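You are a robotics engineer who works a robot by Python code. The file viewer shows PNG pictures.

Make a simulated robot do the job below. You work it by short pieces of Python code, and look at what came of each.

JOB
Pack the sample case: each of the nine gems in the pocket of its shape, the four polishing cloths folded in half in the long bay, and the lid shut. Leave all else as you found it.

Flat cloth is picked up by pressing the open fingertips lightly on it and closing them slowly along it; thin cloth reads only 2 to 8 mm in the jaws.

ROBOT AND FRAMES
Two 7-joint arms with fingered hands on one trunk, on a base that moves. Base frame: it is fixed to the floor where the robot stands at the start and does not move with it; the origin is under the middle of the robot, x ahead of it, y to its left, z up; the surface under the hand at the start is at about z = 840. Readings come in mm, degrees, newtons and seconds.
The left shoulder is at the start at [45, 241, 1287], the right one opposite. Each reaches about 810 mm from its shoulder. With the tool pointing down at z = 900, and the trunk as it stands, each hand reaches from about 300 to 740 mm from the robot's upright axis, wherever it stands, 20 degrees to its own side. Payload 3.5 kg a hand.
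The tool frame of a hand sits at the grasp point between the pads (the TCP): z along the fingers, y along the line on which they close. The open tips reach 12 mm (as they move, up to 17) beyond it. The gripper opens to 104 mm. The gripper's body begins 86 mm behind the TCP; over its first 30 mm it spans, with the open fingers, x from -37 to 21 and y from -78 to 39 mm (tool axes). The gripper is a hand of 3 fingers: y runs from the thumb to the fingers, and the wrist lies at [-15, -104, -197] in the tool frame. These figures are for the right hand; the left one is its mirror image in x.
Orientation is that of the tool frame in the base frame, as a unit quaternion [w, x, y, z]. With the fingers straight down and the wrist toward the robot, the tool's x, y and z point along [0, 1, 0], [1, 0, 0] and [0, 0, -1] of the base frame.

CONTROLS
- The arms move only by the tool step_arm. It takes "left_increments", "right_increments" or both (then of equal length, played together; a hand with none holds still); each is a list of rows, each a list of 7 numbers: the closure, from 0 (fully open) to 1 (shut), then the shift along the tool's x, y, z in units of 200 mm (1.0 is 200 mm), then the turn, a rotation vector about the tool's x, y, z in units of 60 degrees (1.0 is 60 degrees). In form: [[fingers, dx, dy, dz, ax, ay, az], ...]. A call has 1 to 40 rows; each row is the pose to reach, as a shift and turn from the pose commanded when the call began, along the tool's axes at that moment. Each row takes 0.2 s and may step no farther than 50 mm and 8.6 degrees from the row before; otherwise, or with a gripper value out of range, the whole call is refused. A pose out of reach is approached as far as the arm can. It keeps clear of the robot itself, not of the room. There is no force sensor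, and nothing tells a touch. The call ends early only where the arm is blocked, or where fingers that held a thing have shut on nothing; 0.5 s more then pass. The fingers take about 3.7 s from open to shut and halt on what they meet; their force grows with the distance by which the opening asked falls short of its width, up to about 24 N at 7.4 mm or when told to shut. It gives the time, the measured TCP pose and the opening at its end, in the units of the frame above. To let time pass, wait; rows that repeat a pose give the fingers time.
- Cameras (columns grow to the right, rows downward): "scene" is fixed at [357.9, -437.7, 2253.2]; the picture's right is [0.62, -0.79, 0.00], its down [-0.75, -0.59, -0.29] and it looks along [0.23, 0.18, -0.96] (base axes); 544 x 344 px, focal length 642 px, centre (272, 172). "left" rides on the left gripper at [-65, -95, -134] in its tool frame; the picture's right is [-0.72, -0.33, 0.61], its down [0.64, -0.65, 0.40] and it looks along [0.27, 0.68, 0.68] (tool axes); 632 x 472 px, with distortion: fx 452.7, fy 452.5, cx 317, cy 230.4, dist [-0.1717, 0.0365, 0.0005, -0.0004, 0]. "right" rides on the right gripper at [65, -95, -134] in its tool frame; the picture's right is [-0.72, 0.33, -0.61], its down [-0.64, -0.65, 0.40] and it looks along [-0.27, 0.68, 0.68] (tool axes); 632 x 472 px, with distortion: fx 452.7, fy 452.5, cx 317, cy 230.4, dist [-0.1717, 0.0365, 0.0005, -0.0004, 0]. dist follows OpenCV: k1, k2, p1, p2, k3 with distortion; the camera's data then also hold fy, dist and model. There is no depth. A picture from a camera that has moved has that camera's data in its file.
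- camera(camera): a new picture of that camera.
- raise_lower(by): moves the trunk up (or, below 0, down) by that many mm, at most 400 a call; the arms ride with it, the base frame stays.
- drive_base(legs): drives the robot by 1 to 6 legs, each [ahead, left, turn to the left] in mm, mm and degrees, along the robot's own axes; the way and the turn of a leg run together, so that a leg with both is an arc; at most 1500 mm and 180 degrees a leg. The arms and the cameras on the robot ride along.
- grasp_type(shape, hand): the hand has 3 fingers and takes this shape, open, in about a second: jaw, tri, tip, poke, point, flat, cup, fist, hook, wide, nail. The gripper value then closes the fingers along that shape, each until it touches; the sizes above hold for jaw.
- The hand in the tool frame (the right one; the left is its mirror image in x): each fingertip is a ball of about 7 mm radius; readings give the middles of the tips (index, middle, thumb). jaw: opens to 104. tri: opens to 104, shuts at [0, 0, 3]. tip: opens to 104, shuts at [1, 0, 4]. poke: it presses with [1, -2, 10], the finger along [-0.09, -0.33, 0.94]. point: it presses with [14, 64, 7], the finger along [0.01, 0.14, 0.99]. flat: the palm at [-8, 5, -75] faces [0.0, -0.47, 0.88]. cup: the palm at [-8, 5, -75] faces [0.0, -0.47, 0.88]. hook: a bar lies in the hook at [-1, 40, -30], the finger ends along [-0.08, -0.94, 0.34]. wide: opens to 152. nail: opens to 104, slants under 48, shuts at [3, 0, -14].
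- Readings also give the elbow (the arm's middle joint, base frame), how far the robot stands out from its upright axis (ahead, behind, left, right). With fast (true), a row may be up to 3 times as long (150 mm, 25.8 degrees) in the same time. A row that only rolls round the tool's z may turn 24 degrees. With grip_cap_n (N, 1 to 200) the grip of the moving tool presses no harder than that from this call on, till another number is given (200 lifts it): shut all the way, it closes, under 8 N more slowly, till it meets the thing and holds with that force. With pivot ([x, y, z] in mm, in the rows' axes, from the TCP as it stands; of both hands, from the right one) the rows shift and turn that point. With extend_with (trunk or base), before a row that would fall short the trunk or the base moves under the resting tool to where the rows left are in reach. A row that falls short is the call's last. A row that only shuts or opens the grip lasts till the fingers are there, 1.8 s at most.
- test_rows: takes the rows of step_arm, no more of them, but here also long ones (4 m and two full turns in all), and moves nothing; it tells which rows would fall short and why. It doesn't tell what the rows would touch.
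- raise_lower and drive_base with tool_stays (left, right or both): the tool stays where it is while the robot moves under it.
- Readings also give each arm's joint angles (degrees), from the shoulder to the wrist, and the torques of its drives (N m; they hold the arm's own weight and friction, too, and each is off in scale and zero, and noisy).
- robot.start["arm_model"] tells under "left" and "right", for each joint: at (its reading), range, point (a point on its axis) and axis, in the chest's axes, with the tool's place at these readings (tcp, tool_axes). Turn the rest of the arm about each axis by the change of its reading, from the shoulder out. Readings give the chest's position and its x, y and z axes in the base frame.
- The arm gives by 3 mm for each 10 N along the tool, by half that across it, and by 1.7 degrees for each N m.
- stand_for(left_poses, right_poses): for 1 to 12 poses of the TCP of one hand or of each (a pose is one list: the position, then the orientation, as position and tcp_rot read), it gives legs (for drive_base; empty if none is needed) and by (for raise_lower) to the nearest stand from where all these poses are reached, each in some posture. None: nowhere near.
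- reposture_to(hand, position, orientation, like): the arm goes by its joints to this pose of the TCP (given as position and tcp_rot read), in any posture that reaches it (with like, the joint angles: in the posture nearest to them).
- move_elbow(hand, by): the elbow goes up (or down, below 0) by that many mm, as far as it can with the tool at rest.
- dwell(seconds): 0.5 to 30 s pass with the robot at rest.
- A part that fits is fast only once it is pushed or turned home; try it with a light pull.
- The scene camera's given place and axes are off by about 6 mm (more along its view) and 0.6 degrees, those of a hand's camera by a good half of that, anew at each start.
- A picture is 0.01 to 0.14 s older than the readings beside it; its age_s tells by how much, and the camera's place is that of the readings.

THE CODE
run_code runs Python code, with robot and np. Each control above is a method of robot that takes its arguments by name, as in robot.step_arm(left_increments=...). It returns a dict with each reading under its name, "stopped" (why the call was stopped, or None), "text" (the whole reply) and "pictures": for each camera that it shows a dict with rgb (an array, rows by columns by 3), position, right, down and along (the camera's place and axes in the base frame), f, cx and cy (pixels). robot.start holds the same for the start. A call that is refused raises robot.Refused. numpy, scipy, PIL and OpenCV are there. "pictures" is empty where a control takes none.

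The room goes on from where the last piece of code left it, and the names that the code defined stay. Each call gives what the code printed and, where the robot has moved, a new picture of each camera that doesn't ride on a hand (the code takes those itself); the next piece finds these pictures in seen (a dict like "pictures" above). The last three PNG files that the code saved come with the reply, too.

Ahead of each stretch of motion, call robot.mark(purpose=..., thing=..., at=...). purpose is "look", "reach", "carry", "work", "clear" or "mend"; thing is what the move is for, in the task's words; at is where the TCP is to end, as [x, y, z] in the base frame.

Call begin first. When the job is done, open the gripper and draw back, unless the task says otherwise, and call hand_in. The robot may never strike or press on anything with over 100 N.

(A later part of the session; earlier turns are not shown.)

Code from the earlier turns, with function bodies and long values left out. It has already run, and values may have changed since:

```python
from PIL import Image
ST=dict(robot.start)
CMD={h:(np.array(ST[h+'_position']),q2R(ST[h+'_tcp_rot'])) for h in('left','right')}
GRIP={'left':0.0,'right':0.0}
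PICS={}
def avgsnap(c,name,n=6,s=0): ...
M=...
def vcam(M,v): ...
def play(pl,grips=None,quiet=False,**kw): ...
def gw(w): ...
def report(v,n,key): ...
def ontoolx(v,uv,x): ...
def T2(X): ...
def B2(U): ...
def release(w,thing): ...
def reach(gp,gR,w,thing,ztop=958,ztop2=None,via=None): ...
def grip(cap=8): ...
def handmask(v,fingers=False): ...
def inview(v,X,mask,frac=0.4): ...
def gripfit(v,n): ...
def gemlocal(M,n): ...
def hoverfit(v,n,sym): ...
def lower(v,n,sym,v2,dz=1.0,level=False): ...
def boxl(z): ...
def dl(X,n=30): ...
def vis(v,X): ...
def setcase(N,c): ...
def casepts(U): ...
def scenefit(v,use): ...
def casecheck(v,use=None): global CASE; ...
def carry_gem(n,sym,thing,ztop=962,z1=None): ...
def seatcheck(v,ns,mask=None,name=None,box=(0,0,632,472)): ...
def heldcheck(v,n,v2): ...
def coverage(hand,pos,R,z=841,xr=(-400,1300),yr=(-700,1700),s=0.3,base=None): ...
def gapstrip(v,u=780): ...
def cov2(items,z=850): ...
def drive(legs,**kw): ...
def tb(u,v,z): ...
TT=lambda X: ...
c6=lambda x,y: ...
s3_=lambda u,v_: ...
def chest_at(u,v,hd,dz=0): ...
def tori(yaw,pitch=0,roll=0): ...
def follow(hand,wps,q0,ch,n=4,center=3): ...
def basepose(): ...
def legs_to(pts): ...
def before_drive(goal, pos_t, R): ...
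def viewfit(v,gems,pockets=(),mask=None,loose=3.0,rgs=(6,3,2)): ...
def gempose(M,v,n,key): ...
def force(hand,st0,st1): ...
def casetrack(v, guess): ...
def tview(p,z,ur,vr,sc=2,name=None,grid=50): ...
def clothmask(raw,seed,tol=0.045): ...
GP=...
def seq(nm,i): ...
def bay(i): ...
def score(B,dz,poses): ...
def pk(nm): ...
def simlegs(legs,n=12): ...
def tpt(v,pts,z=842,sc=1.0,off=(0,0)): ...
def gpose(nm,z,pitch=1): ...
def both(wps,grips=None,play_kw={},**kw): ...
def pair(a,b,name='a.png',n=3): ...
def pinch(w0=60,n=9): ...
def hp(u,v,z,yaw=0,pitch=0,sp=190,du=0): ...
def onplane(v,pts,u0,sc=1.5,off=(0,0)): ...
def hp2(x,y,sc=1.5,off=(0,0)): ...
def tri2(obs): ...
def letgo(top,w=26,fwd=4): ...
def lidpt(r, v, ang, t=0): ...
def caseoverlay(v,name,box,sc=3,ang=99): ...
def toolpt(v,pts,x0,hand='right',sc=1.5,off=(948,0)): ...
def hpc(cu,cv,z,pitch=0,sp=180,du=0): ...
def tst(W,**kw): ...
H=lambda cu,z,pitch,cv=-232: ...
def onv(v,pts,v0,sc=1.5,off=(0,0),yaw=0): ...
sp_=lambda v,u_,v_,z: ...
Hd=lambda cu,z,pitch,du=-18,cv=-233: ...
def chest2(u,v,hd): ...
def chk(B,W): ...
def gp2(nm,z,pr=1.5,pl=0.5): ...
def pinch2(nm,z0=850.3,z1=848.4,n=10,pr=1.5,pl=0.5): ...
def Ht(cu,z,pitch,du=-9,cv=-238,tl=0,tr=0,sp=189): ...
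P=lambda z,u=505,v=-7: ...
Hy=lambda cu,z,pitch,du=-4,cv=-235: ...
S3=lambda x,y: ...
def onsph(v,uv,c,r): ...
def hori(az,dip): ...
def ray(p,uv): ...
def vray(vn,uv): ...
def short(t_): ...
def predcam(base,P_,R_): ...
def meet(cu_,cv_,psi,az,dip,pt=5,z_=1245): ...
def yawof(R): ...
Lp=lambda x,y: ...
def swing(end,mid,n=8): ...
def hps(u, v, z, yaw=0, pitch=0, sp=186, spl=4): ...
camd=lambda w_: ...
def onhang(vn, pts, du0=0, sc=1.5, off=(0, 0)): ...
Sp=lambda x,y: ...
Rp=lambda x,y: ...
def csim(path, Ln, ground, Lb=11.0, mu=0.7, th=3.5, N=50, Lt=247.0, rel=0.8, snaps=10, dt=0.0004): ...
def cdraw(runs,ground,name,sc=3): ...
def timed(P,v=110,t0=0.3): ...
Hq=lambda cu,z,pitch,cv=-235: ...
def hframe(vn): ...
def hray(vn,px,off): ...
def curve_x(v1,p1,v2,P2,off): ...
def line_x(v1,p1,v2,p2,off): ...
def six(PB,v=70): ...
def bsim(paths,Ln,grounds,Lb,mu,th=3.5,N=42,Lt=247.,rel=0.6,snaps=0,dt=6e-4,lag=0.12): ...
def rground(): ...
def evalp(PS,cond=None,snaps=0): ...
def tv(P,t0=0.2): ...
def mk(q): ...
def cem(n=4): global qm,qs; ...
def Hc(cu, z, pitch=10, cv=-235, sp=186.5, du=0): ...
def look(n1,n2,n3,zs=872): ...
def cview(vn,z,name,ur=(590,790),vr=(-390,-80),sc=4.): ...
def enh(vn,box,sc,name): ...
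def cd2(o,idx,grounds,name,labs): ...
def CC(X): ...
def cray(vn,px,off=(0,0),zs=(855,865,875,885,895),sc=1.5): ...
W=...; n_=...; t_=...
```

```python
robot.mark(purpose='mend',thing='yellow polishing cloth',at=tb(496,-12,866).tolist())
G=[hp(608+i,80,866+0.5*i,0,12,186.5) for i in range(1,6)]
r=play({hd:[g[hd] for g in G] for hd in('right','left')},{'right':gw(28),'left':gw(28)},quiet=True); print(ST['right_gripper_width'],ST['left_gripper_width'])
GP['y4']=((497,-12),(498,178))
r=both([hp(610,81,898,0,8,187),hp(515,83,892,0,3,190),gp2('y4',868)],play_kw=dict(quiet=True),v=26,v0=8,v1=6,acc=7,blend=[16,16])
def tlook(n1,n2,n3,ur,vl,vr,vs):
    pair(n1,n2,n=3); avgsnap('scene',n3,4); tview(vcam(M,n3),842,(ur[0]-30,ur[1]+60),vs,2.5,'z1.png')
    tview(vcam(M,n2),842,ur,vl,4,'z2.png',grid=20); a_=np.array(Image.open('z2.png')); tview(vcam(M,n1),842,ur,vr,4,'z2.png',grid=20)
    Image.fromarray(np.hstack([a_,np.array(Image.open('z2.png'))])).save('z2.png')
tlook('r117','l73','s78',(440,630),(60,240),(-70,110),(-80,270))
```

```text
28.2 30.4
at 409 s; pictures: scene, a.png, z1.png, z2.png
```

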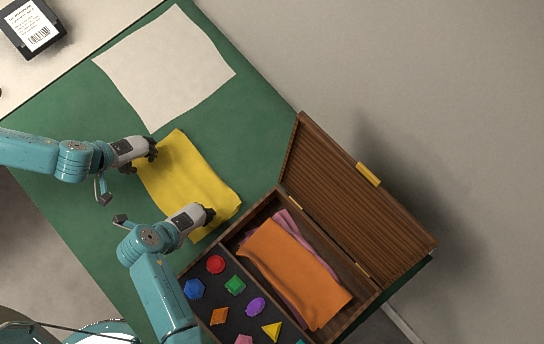

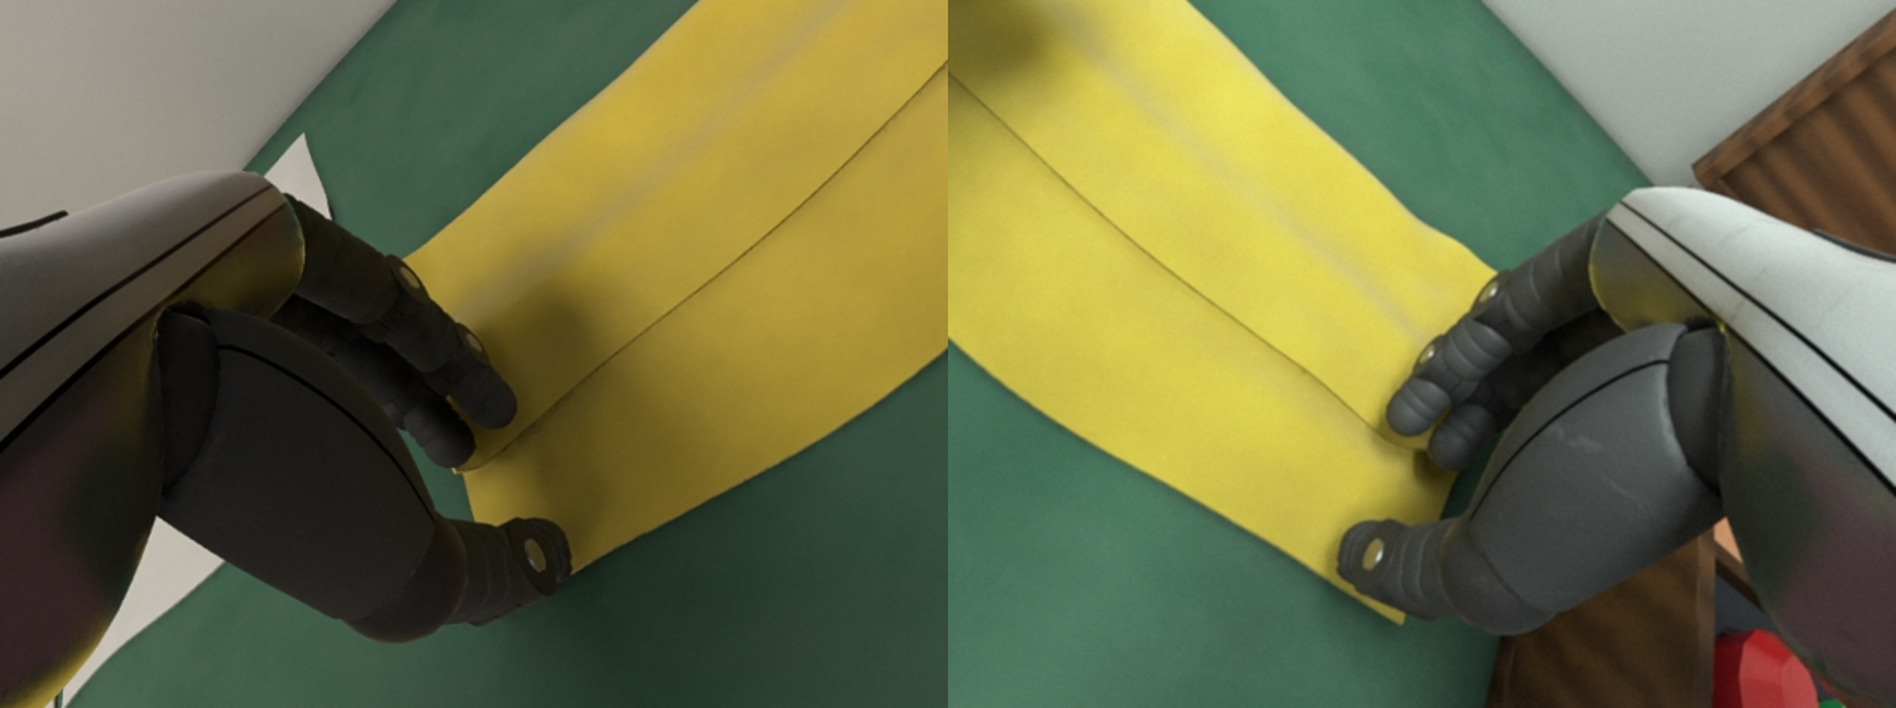

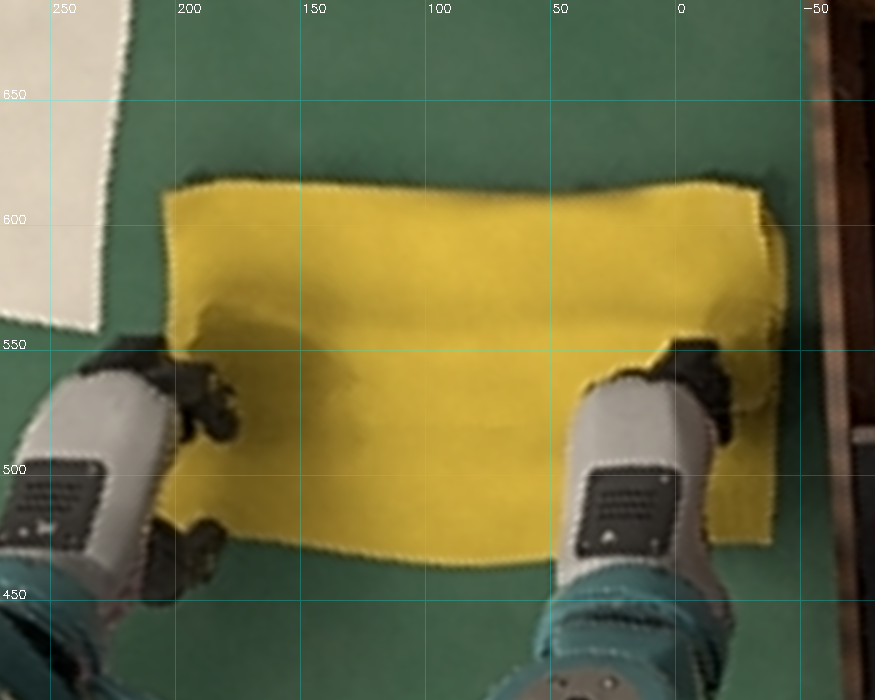

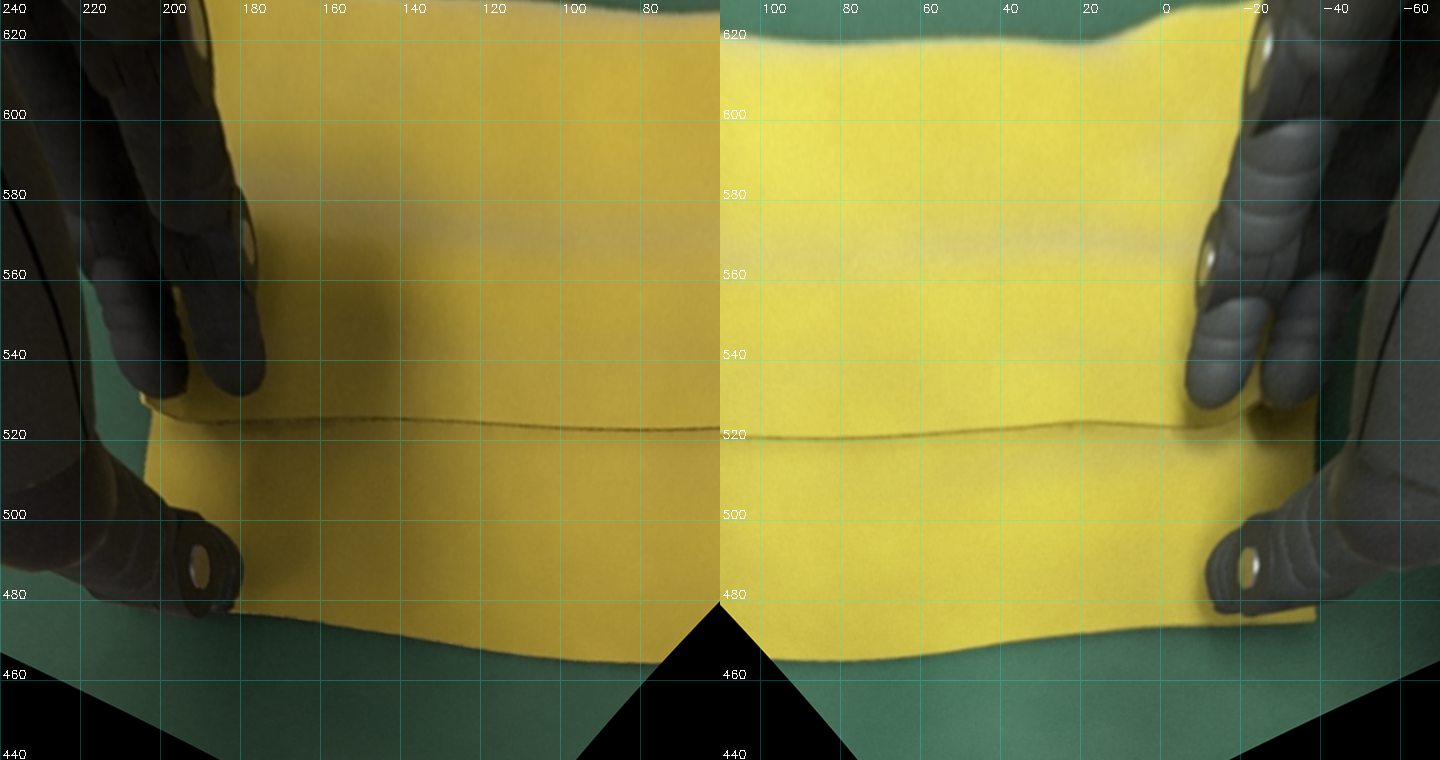

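```python
GP['y4']=((497,-11),(499.5,176))
robot.mark(purpose='reach',thing='yellow polishing cloth',at=gp2('y4',849)['right'][0].tolist())
G=[gp2('y4',z) for z in(862,855,851.5,850.3)]
play({hd:[g[hd] for g in G] for hd in('right','left')},{'right':gw(22),'left':gw(22)},quiet=True); print(ST['right_gripper_width'],ST['left_gripper_width'],ST['right_fingertips'],ST['left_fingertips'])
pair('r118','l74',n=1,name='z2.png')
pinch2('y4',n=7)
def pzoom(n1,n2):
    pair(n1,n2,n=3); Image.fromarray(np.hstack([np.array(PICS[n2]['rgb'])[220:440,240:480],np.array(PICS[n1]['rgb'])[220:440,160:400]]).astype(np.uint8)).point(lambda x:int(255*(x/255)**0.7)).resize((1680,770),Image.BICUBIC).save('z1.png')
pzoom('r119','l75')
```

```text
22.1 22.4 [[6.4, 17.8, 3.5], [-10.8, 17.8, 4.4], [-0.1, -17.0, 1.9]] [[-6.0, 17.9, 3.7], [10.5, 16.8, 3.8], [-0.1, -16.6, 1.1]]
right [483.5, -110.4, 852.0] 0.0 [[6.2, 1.3, 3.4], [-9.5, -1.2, 1.4], [-0.1, -5.3, 2.0]]
left [525.4, 71.1, 852.0] 0.0 [[-6.0, -0.2, 3.7], [8.1, -1.5, 2.7], [1.2, -6.2, 3.1]]
at 414 s; pictures: scene, z2.png, a.png, z1.png
```

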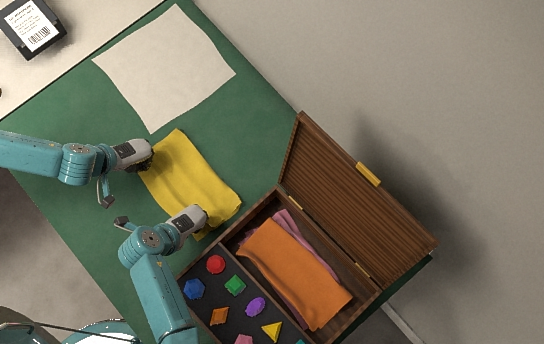

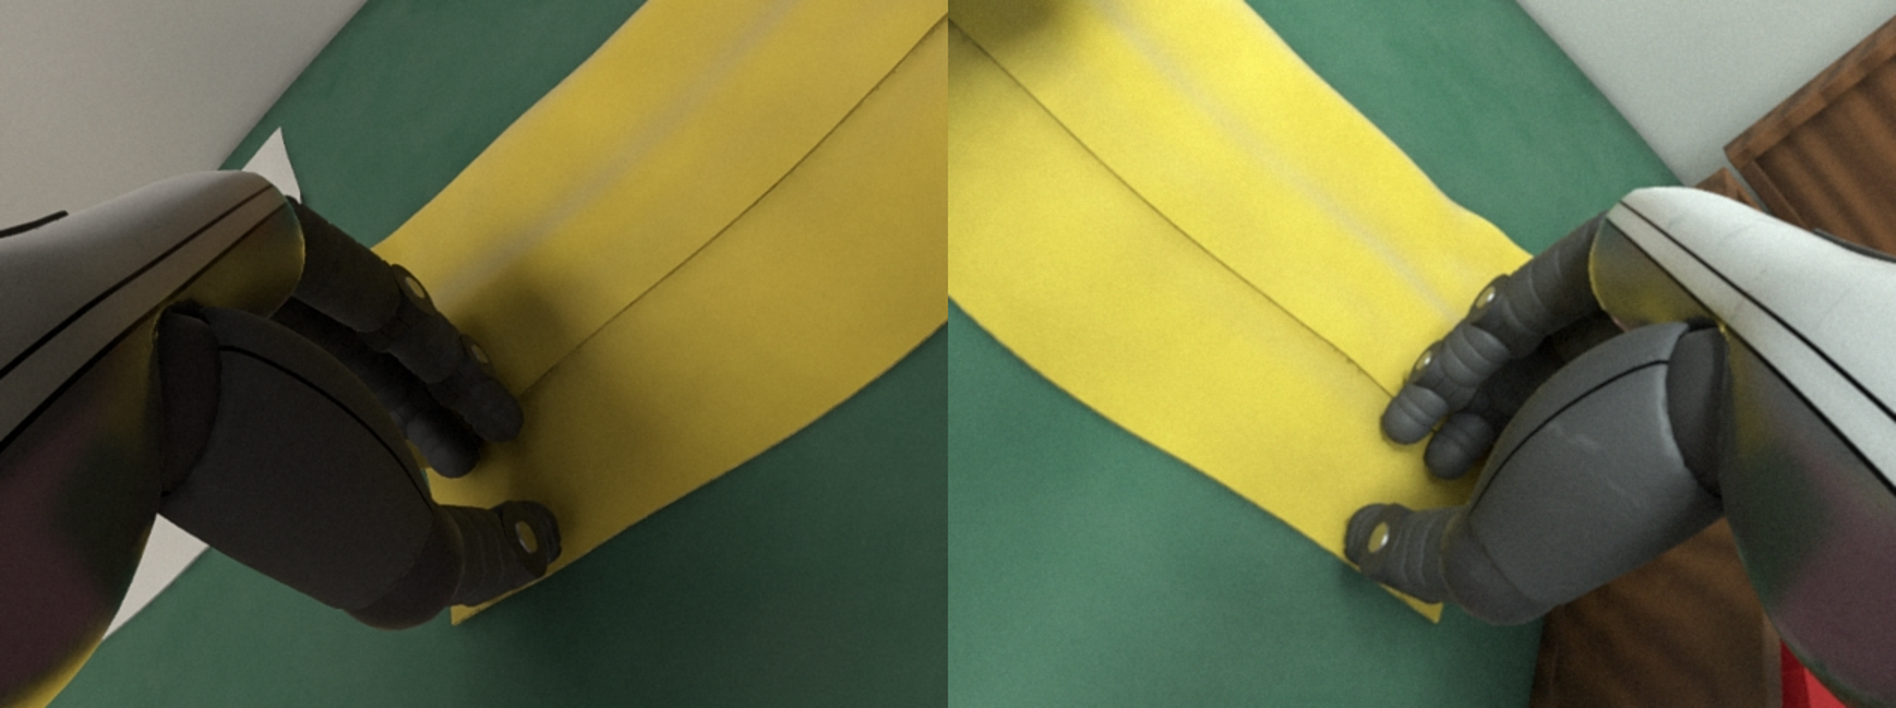

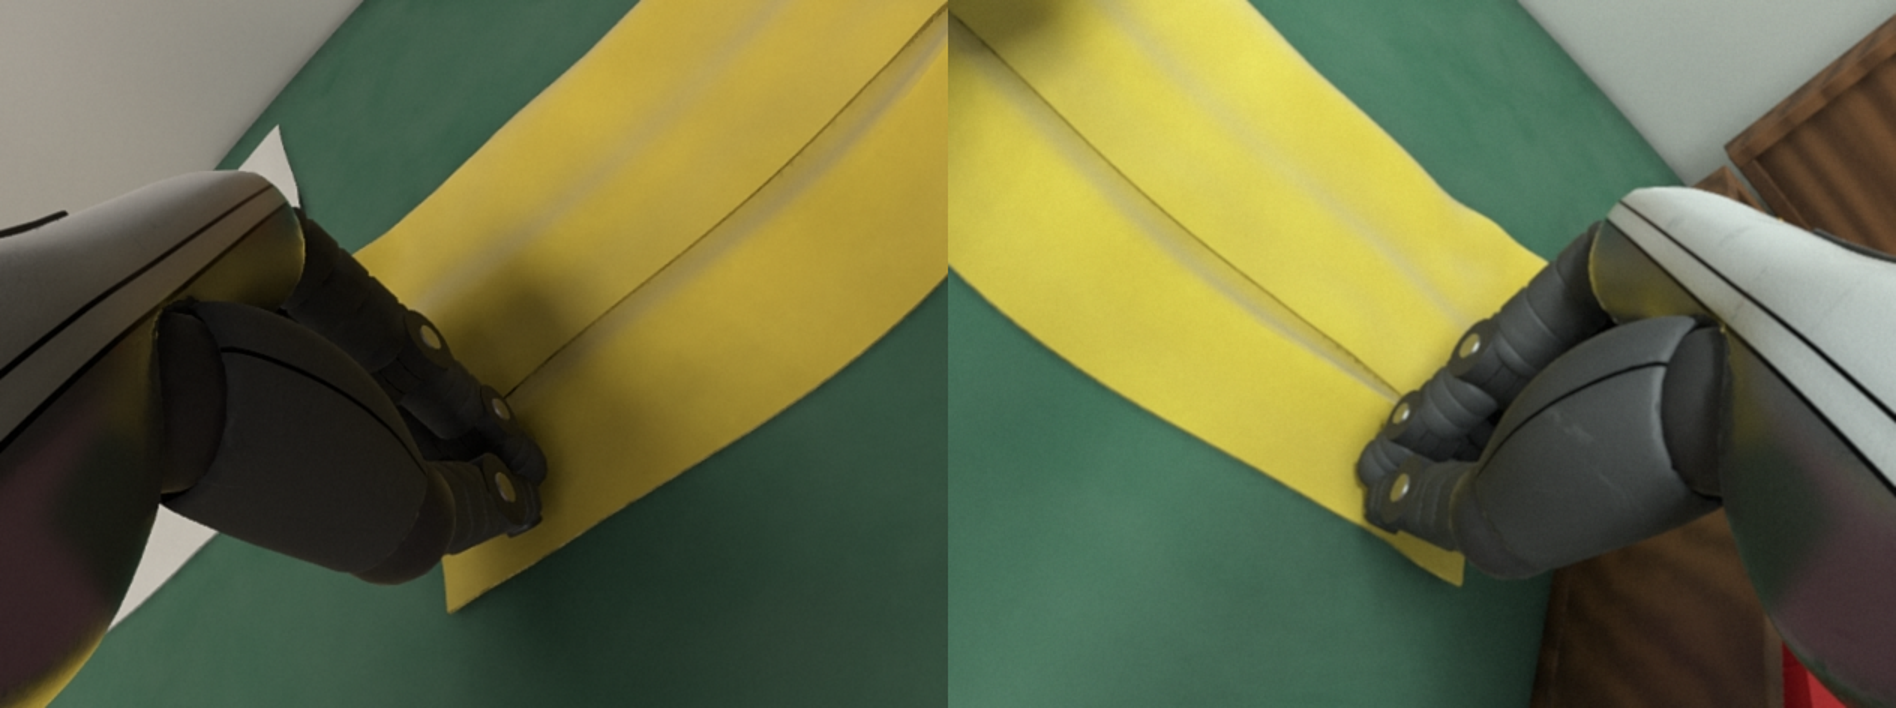

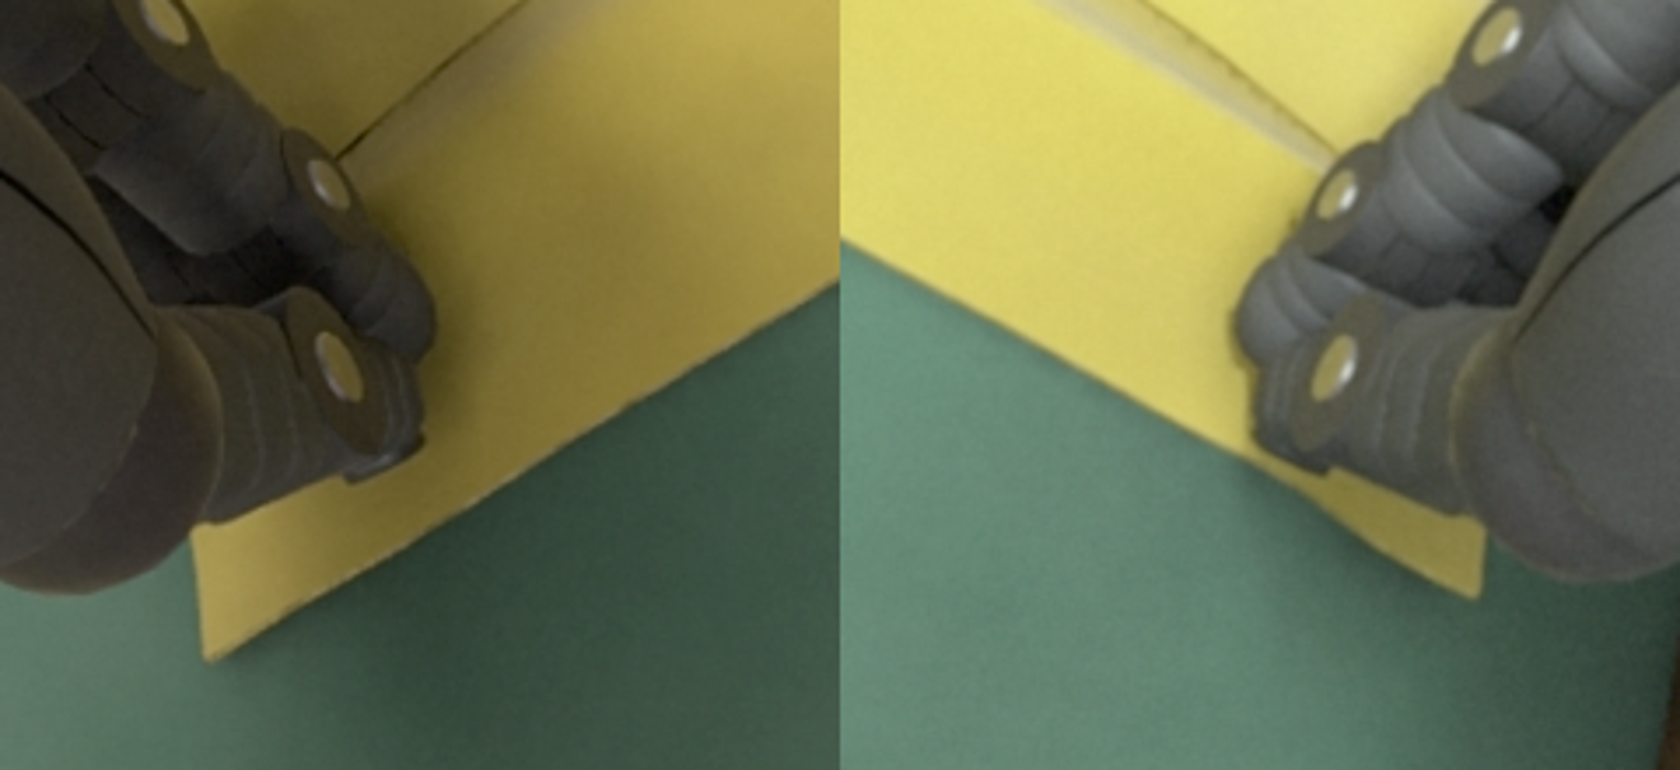

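```python
GP['y4']=((504,-11),(504,176))
robot.mark(purpose='mend',thing='yellow polishing cloth',at=gp2('y4',860)['right'][0].tolist())
a_={hd:(CMD[hd][0]+[0,0,12],CMD[hd][1]) for hd in('right','left')}
play({hd:[a_[hd]]+[gp2('y4',z)[hd] for z in(866,867,867,866,865)] for hd in a_},{hd:[1.0]+[gw(28)]*5 for hd in a_},quiet=True); print(ST['right_gripper_width'],ST['left_gripper_width'])
tlook('r120','l76','s79',(440,630),(60,240),(-70,110),(-80,270))
```

```text
27.2 27.8
at 416 s; pictures: scene, a.png, z1.png, z2.png
```

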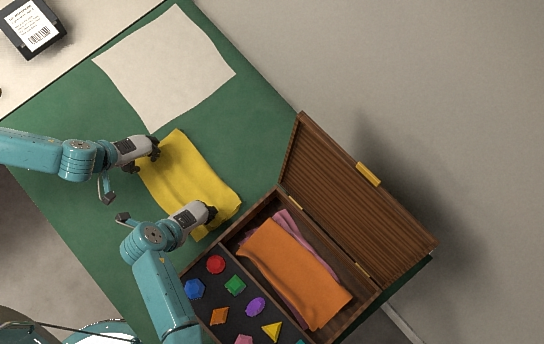

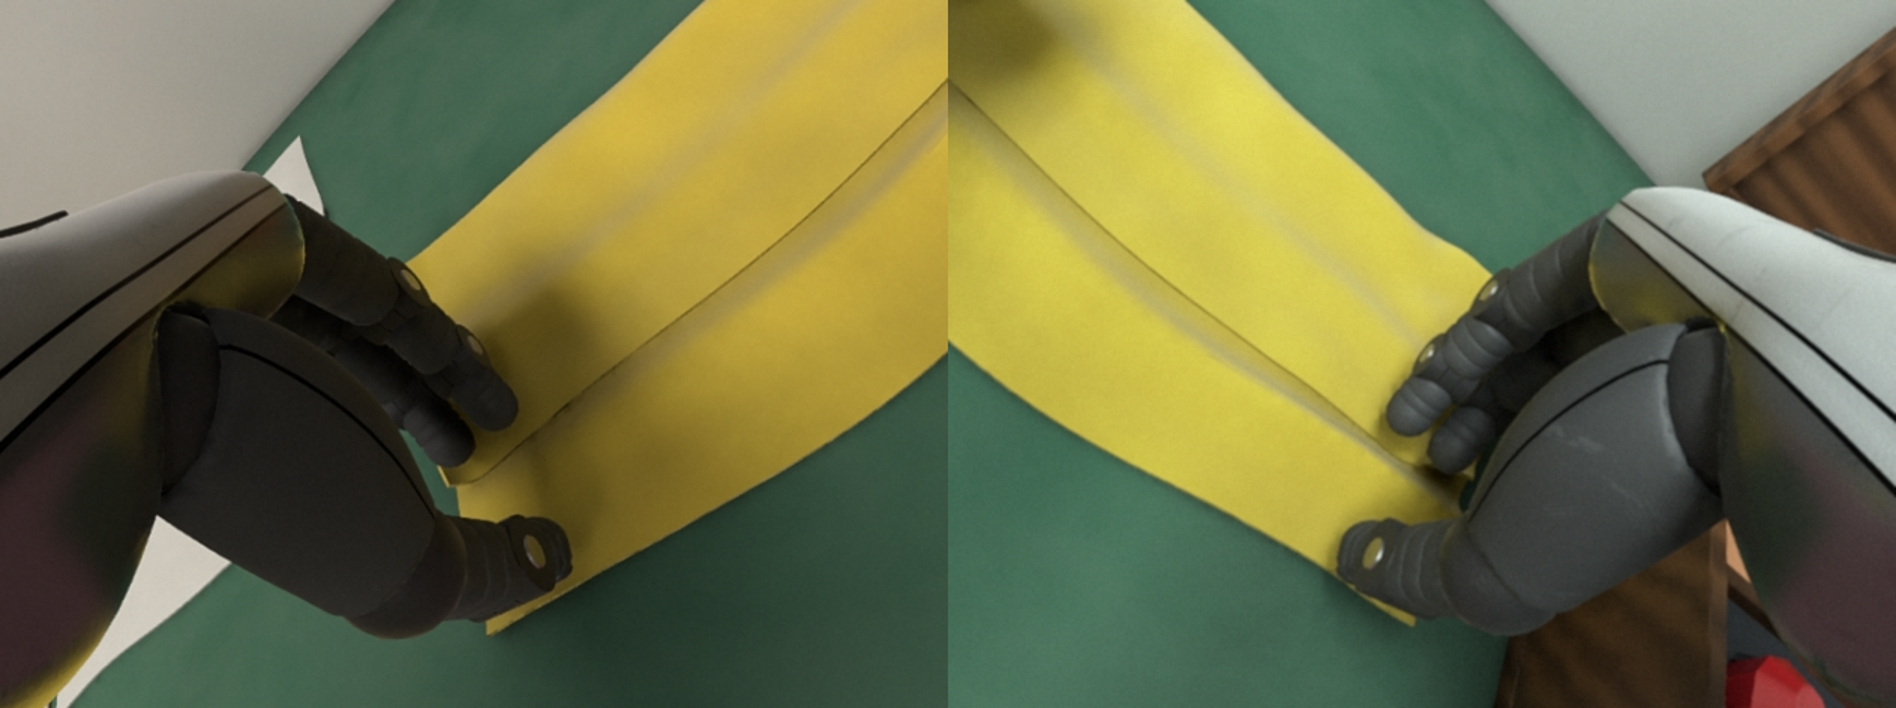

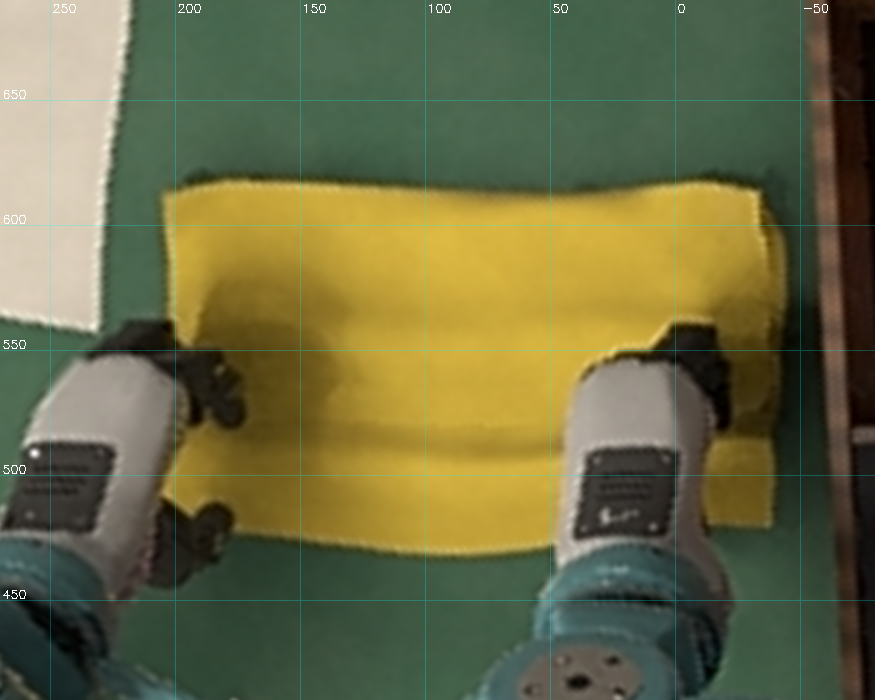

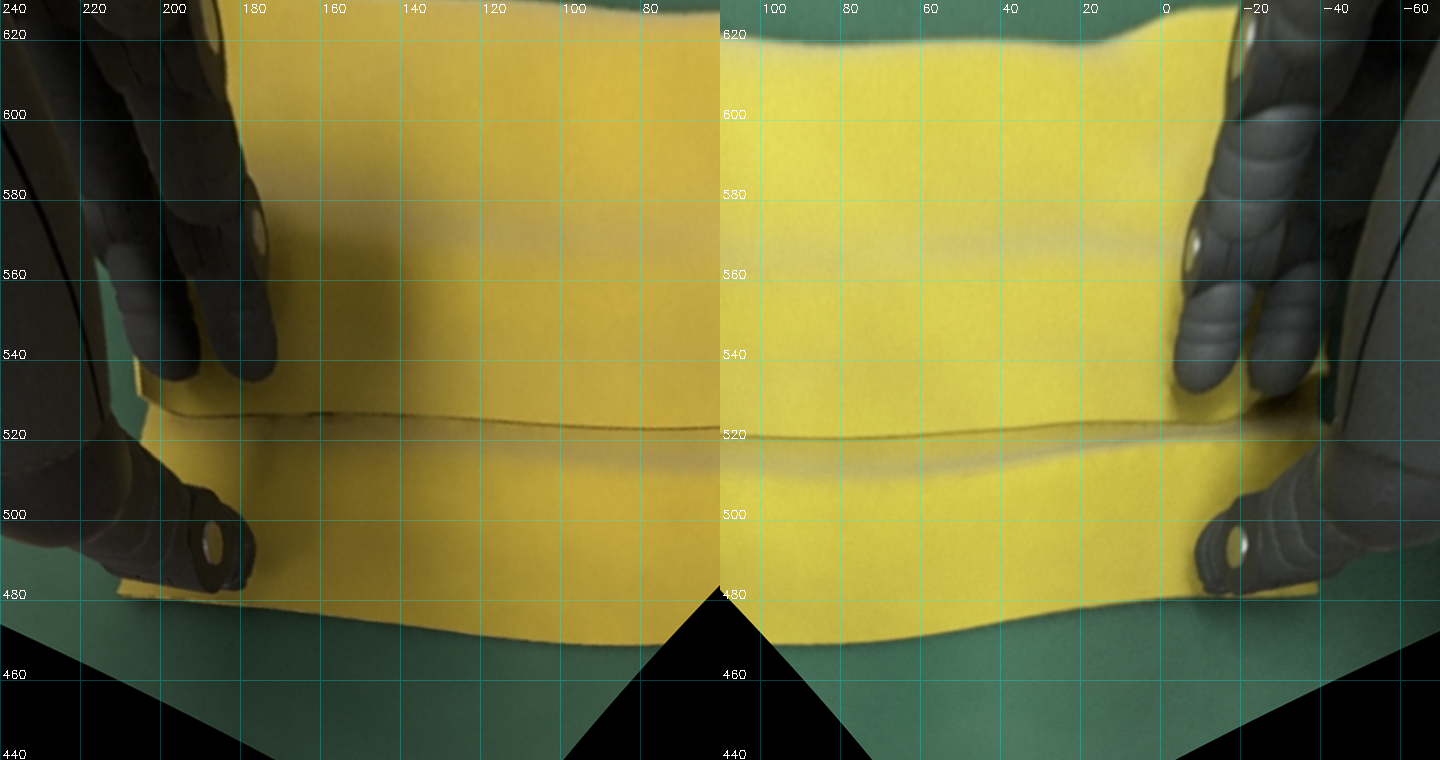

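```python
def gsh(nm,z,du,pr=1.5,pl=0.5):
    g=gp2(nm,z,pr,pl); return {hd:(g[hd][0]+tb(du,0,0),g[hd][1]) for hd in g}
GP['y4']=((505,-11),(503.5,176))
robot.mark(purpose='mend',thing='yellow polishing cloth',at=gsh('y4',848,11)['right'][0].tolist())
G=[gp2('y4',z,2,1.5) for z in(858,852.5,850.3,850)]
play({hd:[g[hd] for g in G] for hd in('right','left')},quiet=True)
G=[gsh('y4',z,du,2,1.5) for z,du in zip(np.linspace(849.7,848.2,8),[2,4.5,7,9,11,11,11,11])]
play({hd:[g[hd] for g in G] for hd in('right','left')},{'right':1.0,'left':1.0},quiet=True); GRIP['right']=GRIP['left']=1.0
for i in range(4): robot.camera(camera='scene')
for hd in('right','left'): print(hd,TT(np.array(ST[hd+'_position'])),ST[hd+'_gripper_width'],ST[hd+'_fingertips'])
pzoom('r121','l77')
```

```text
right [[514.99 -10.01 853.9 ]] 0.0 [[5.9, 2.7, 3.5], [-8.9, -0.5, 4.1], [1.7, -11.4, 4.3]]
left [[515.09 174.46 852.8 ]] 0.0 [[-6.0, -3.8, 2.0], [10.6, -4.0, 2.1], [1.3, -13.2, 2.1]]
at 419 s; pictures: scene, a.png, z1.png
```

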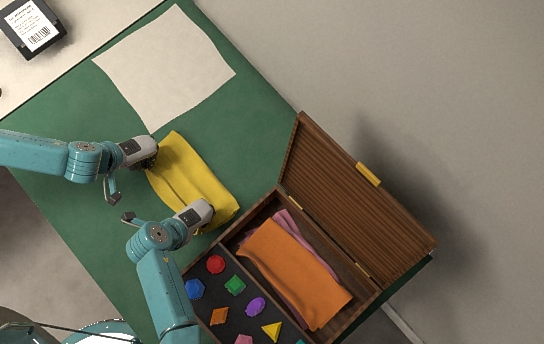

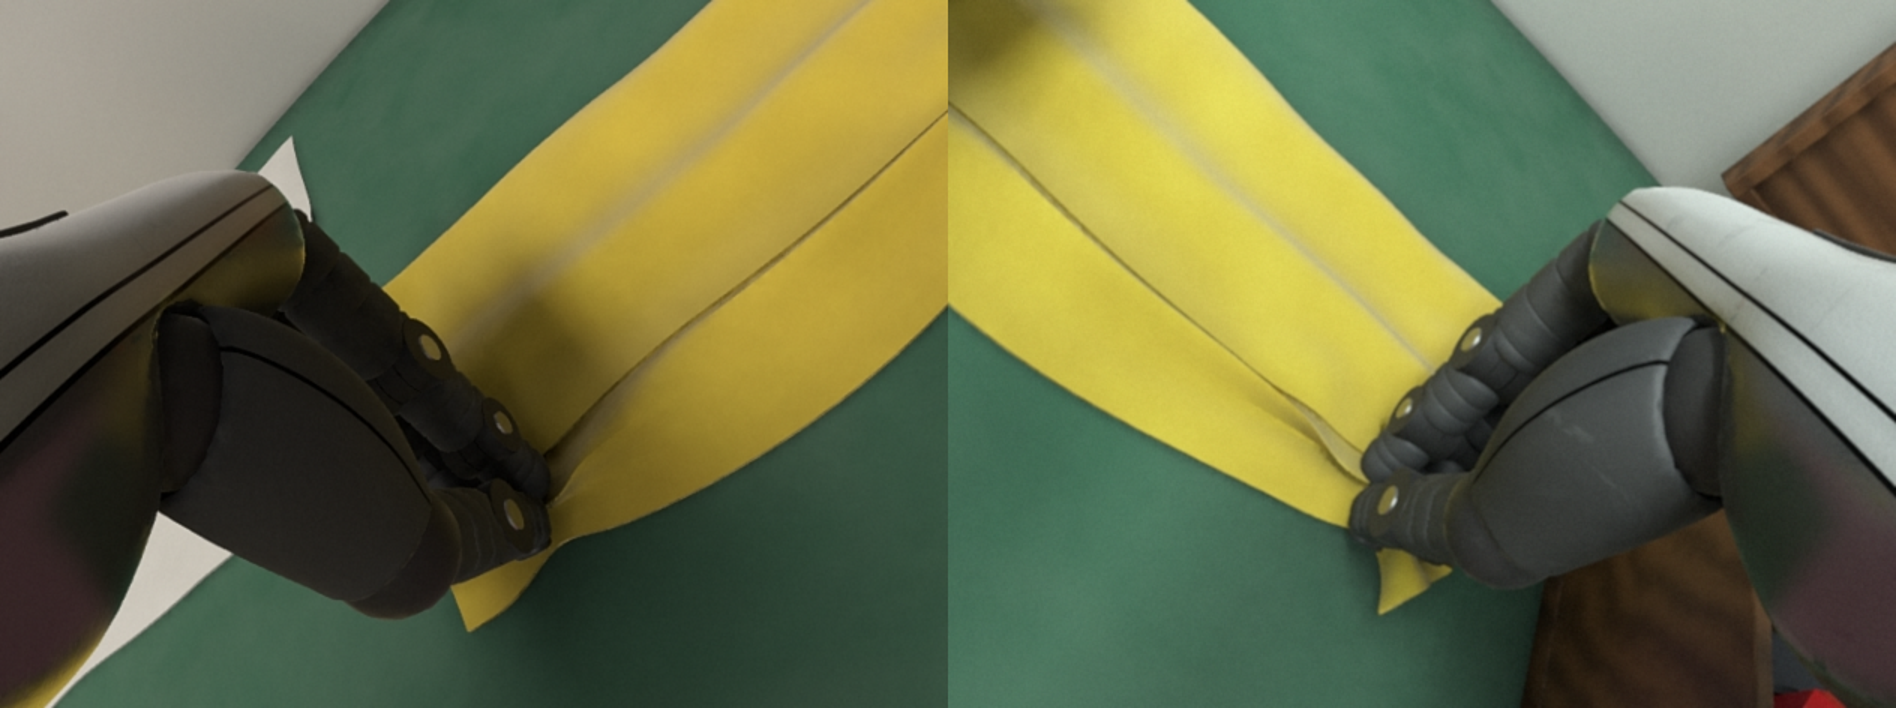

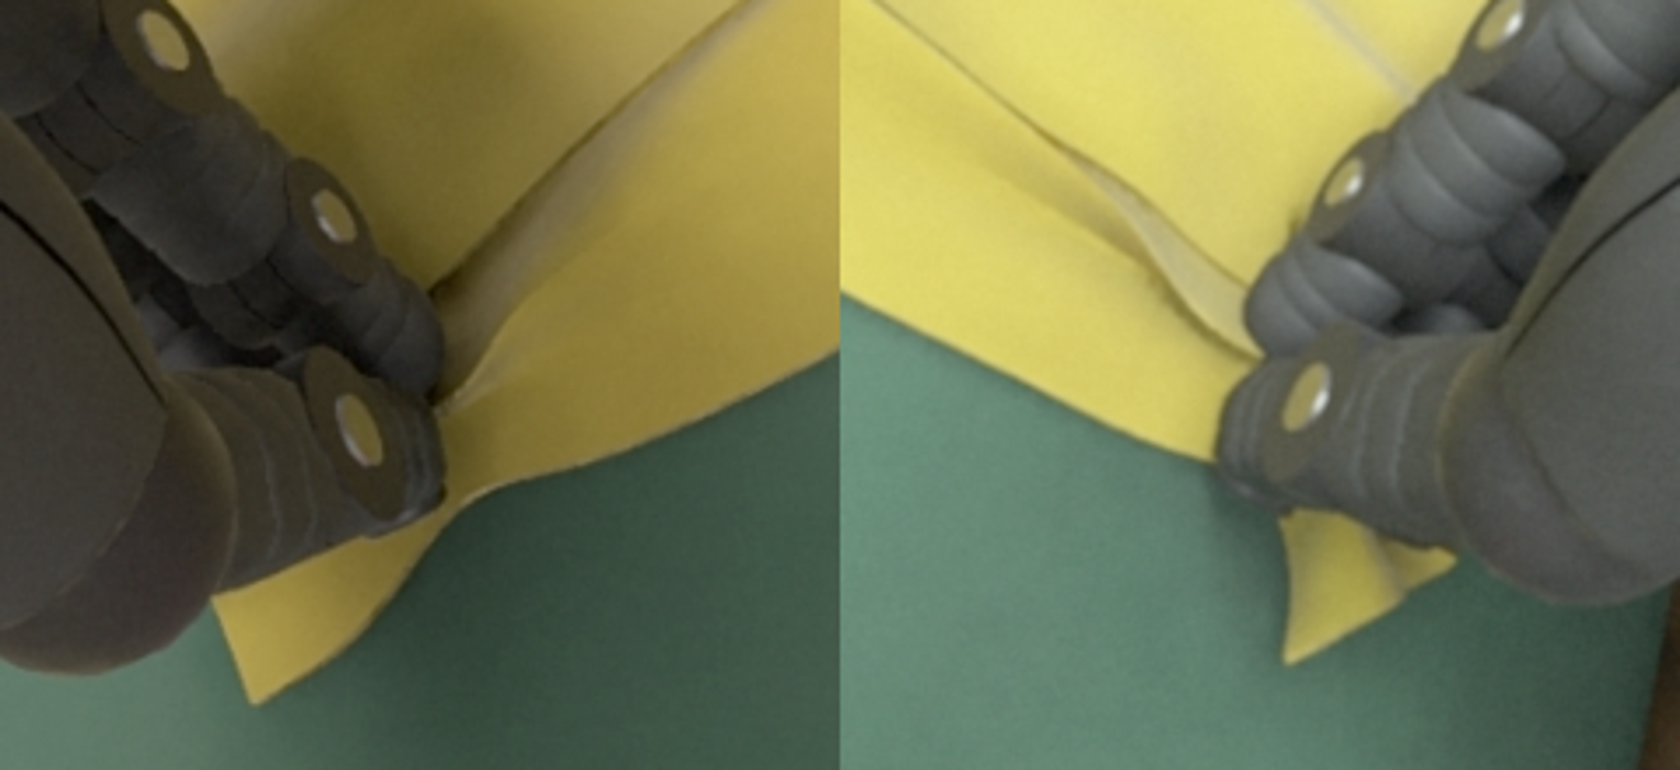

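```python
robot.mark(purpose='carry',thing='yellow polishing cloth',at=gsh('y4',886,11)['right'][0].tolist())
r=both([gsh('y4',886,8)],play_kw=dict(quiet=True),v=10,v0=5,v1=6,acc=3)
pair('r122','l78',n=2); avgsnap('scene','s80',4); tview(vcam(M,'s80'),842,(420,680),(-80,270),2.5,'z1.png')
for hd in('right','left'): print(hd,ST[hd+'_gripper_width'],ST[hd+'_fingertips'])
```

```text
right 0.0 [[7.1, 2.7, 3.8], [-11.0, -2.2, 1.4], [1.0, -9.8, 2.9]]
left 0.0 [[-5.7, -1.8, 2.2], [9.3, 0.0, 2.9], [1.5, -4.5, 0.2]]
at 421 s; pictures: scene, a.png, z1.png
```

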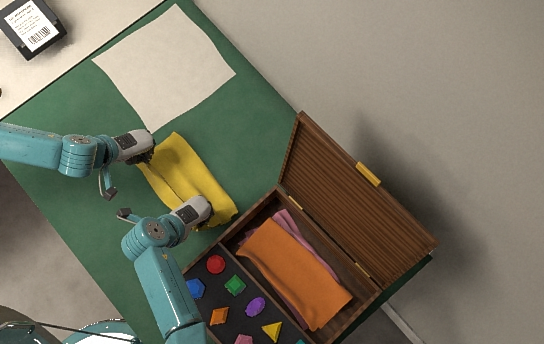

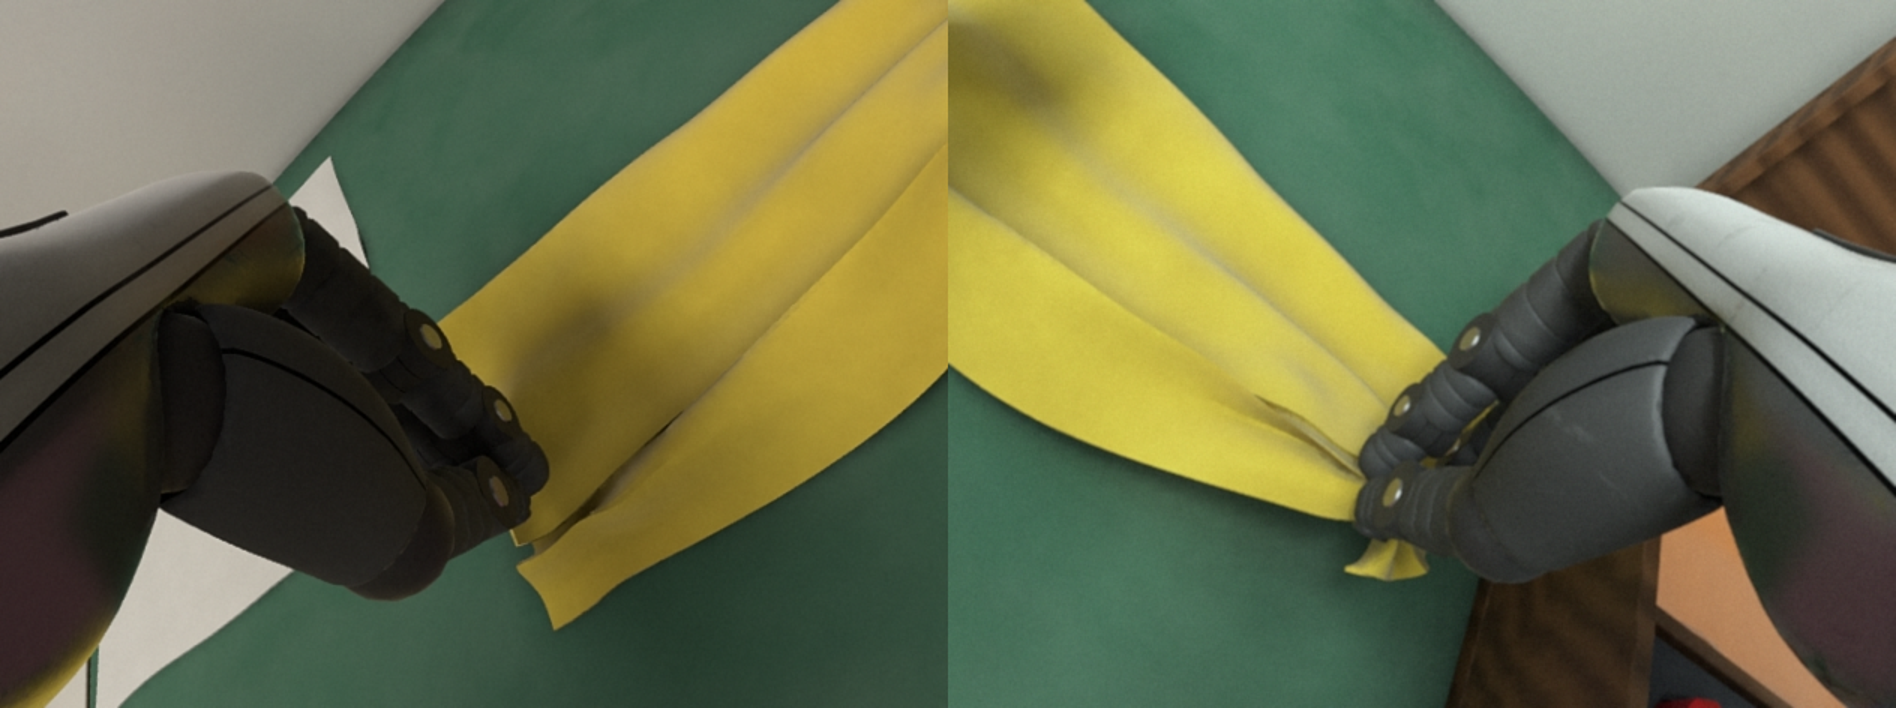

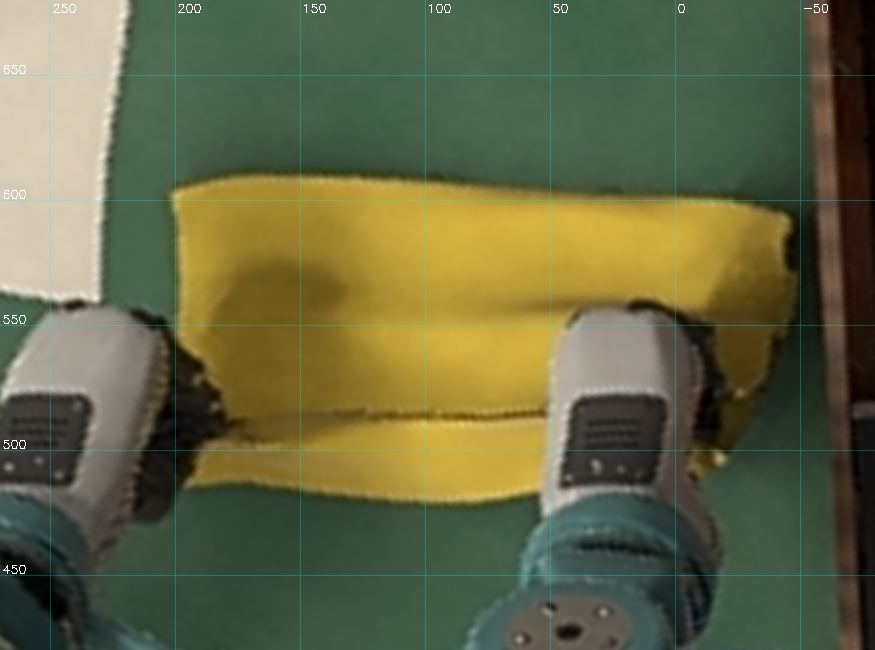

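```python
pair('r122','l78',n=8); enh('l78',(310,240,510,440),6,'z1.png'); enh('r122',(160,230,360,410),6,'z2.png')
avgsnap('scene','s80',10)
def tray(vn,px,off=(0,0),zs=(842,847,852,857),sc=1.5):
    return [tpt(vn,[px],z,sc,off)[0].tolist() for z in zs]
print('corner',tray('l78',(556,630))); print('crest end',tray('l78',(517,568))); print('top corner',tray('l78',(516,545)))
print('crest',tray('l78',(580,525))); print('edge',tray('l78',(625,582)));print('top edge',tray('l78',(605,485)))
```

```text
corner [[487.1, 200.3], [485.1, 197.7], [483.1, 195.2], [481.1, 192.7]]
crest end [[511.4, 204.4], [508.7, 201.8], [506.0, 199.2], [503.4, 196.5]]
top corner [[518.4, 201.6], [515.5, 199.0], [512.6, 196.5], [509.7, 193.9]]
crest [[510.7, 178.7], [508.0, 176.8], [505.4, 174.9], [502.7, 173.0]]
edge [[487.6, 174.2], [485.6, 172.4], [483.5, 170.6], [481.5, 168.8]]
top edge [[516.6, 165.6], [513.8, 164.0], [511.0, 162.5], [508.2, 161.0]]
at 421 s; pictures: a.png, z1.png, z2.png
```

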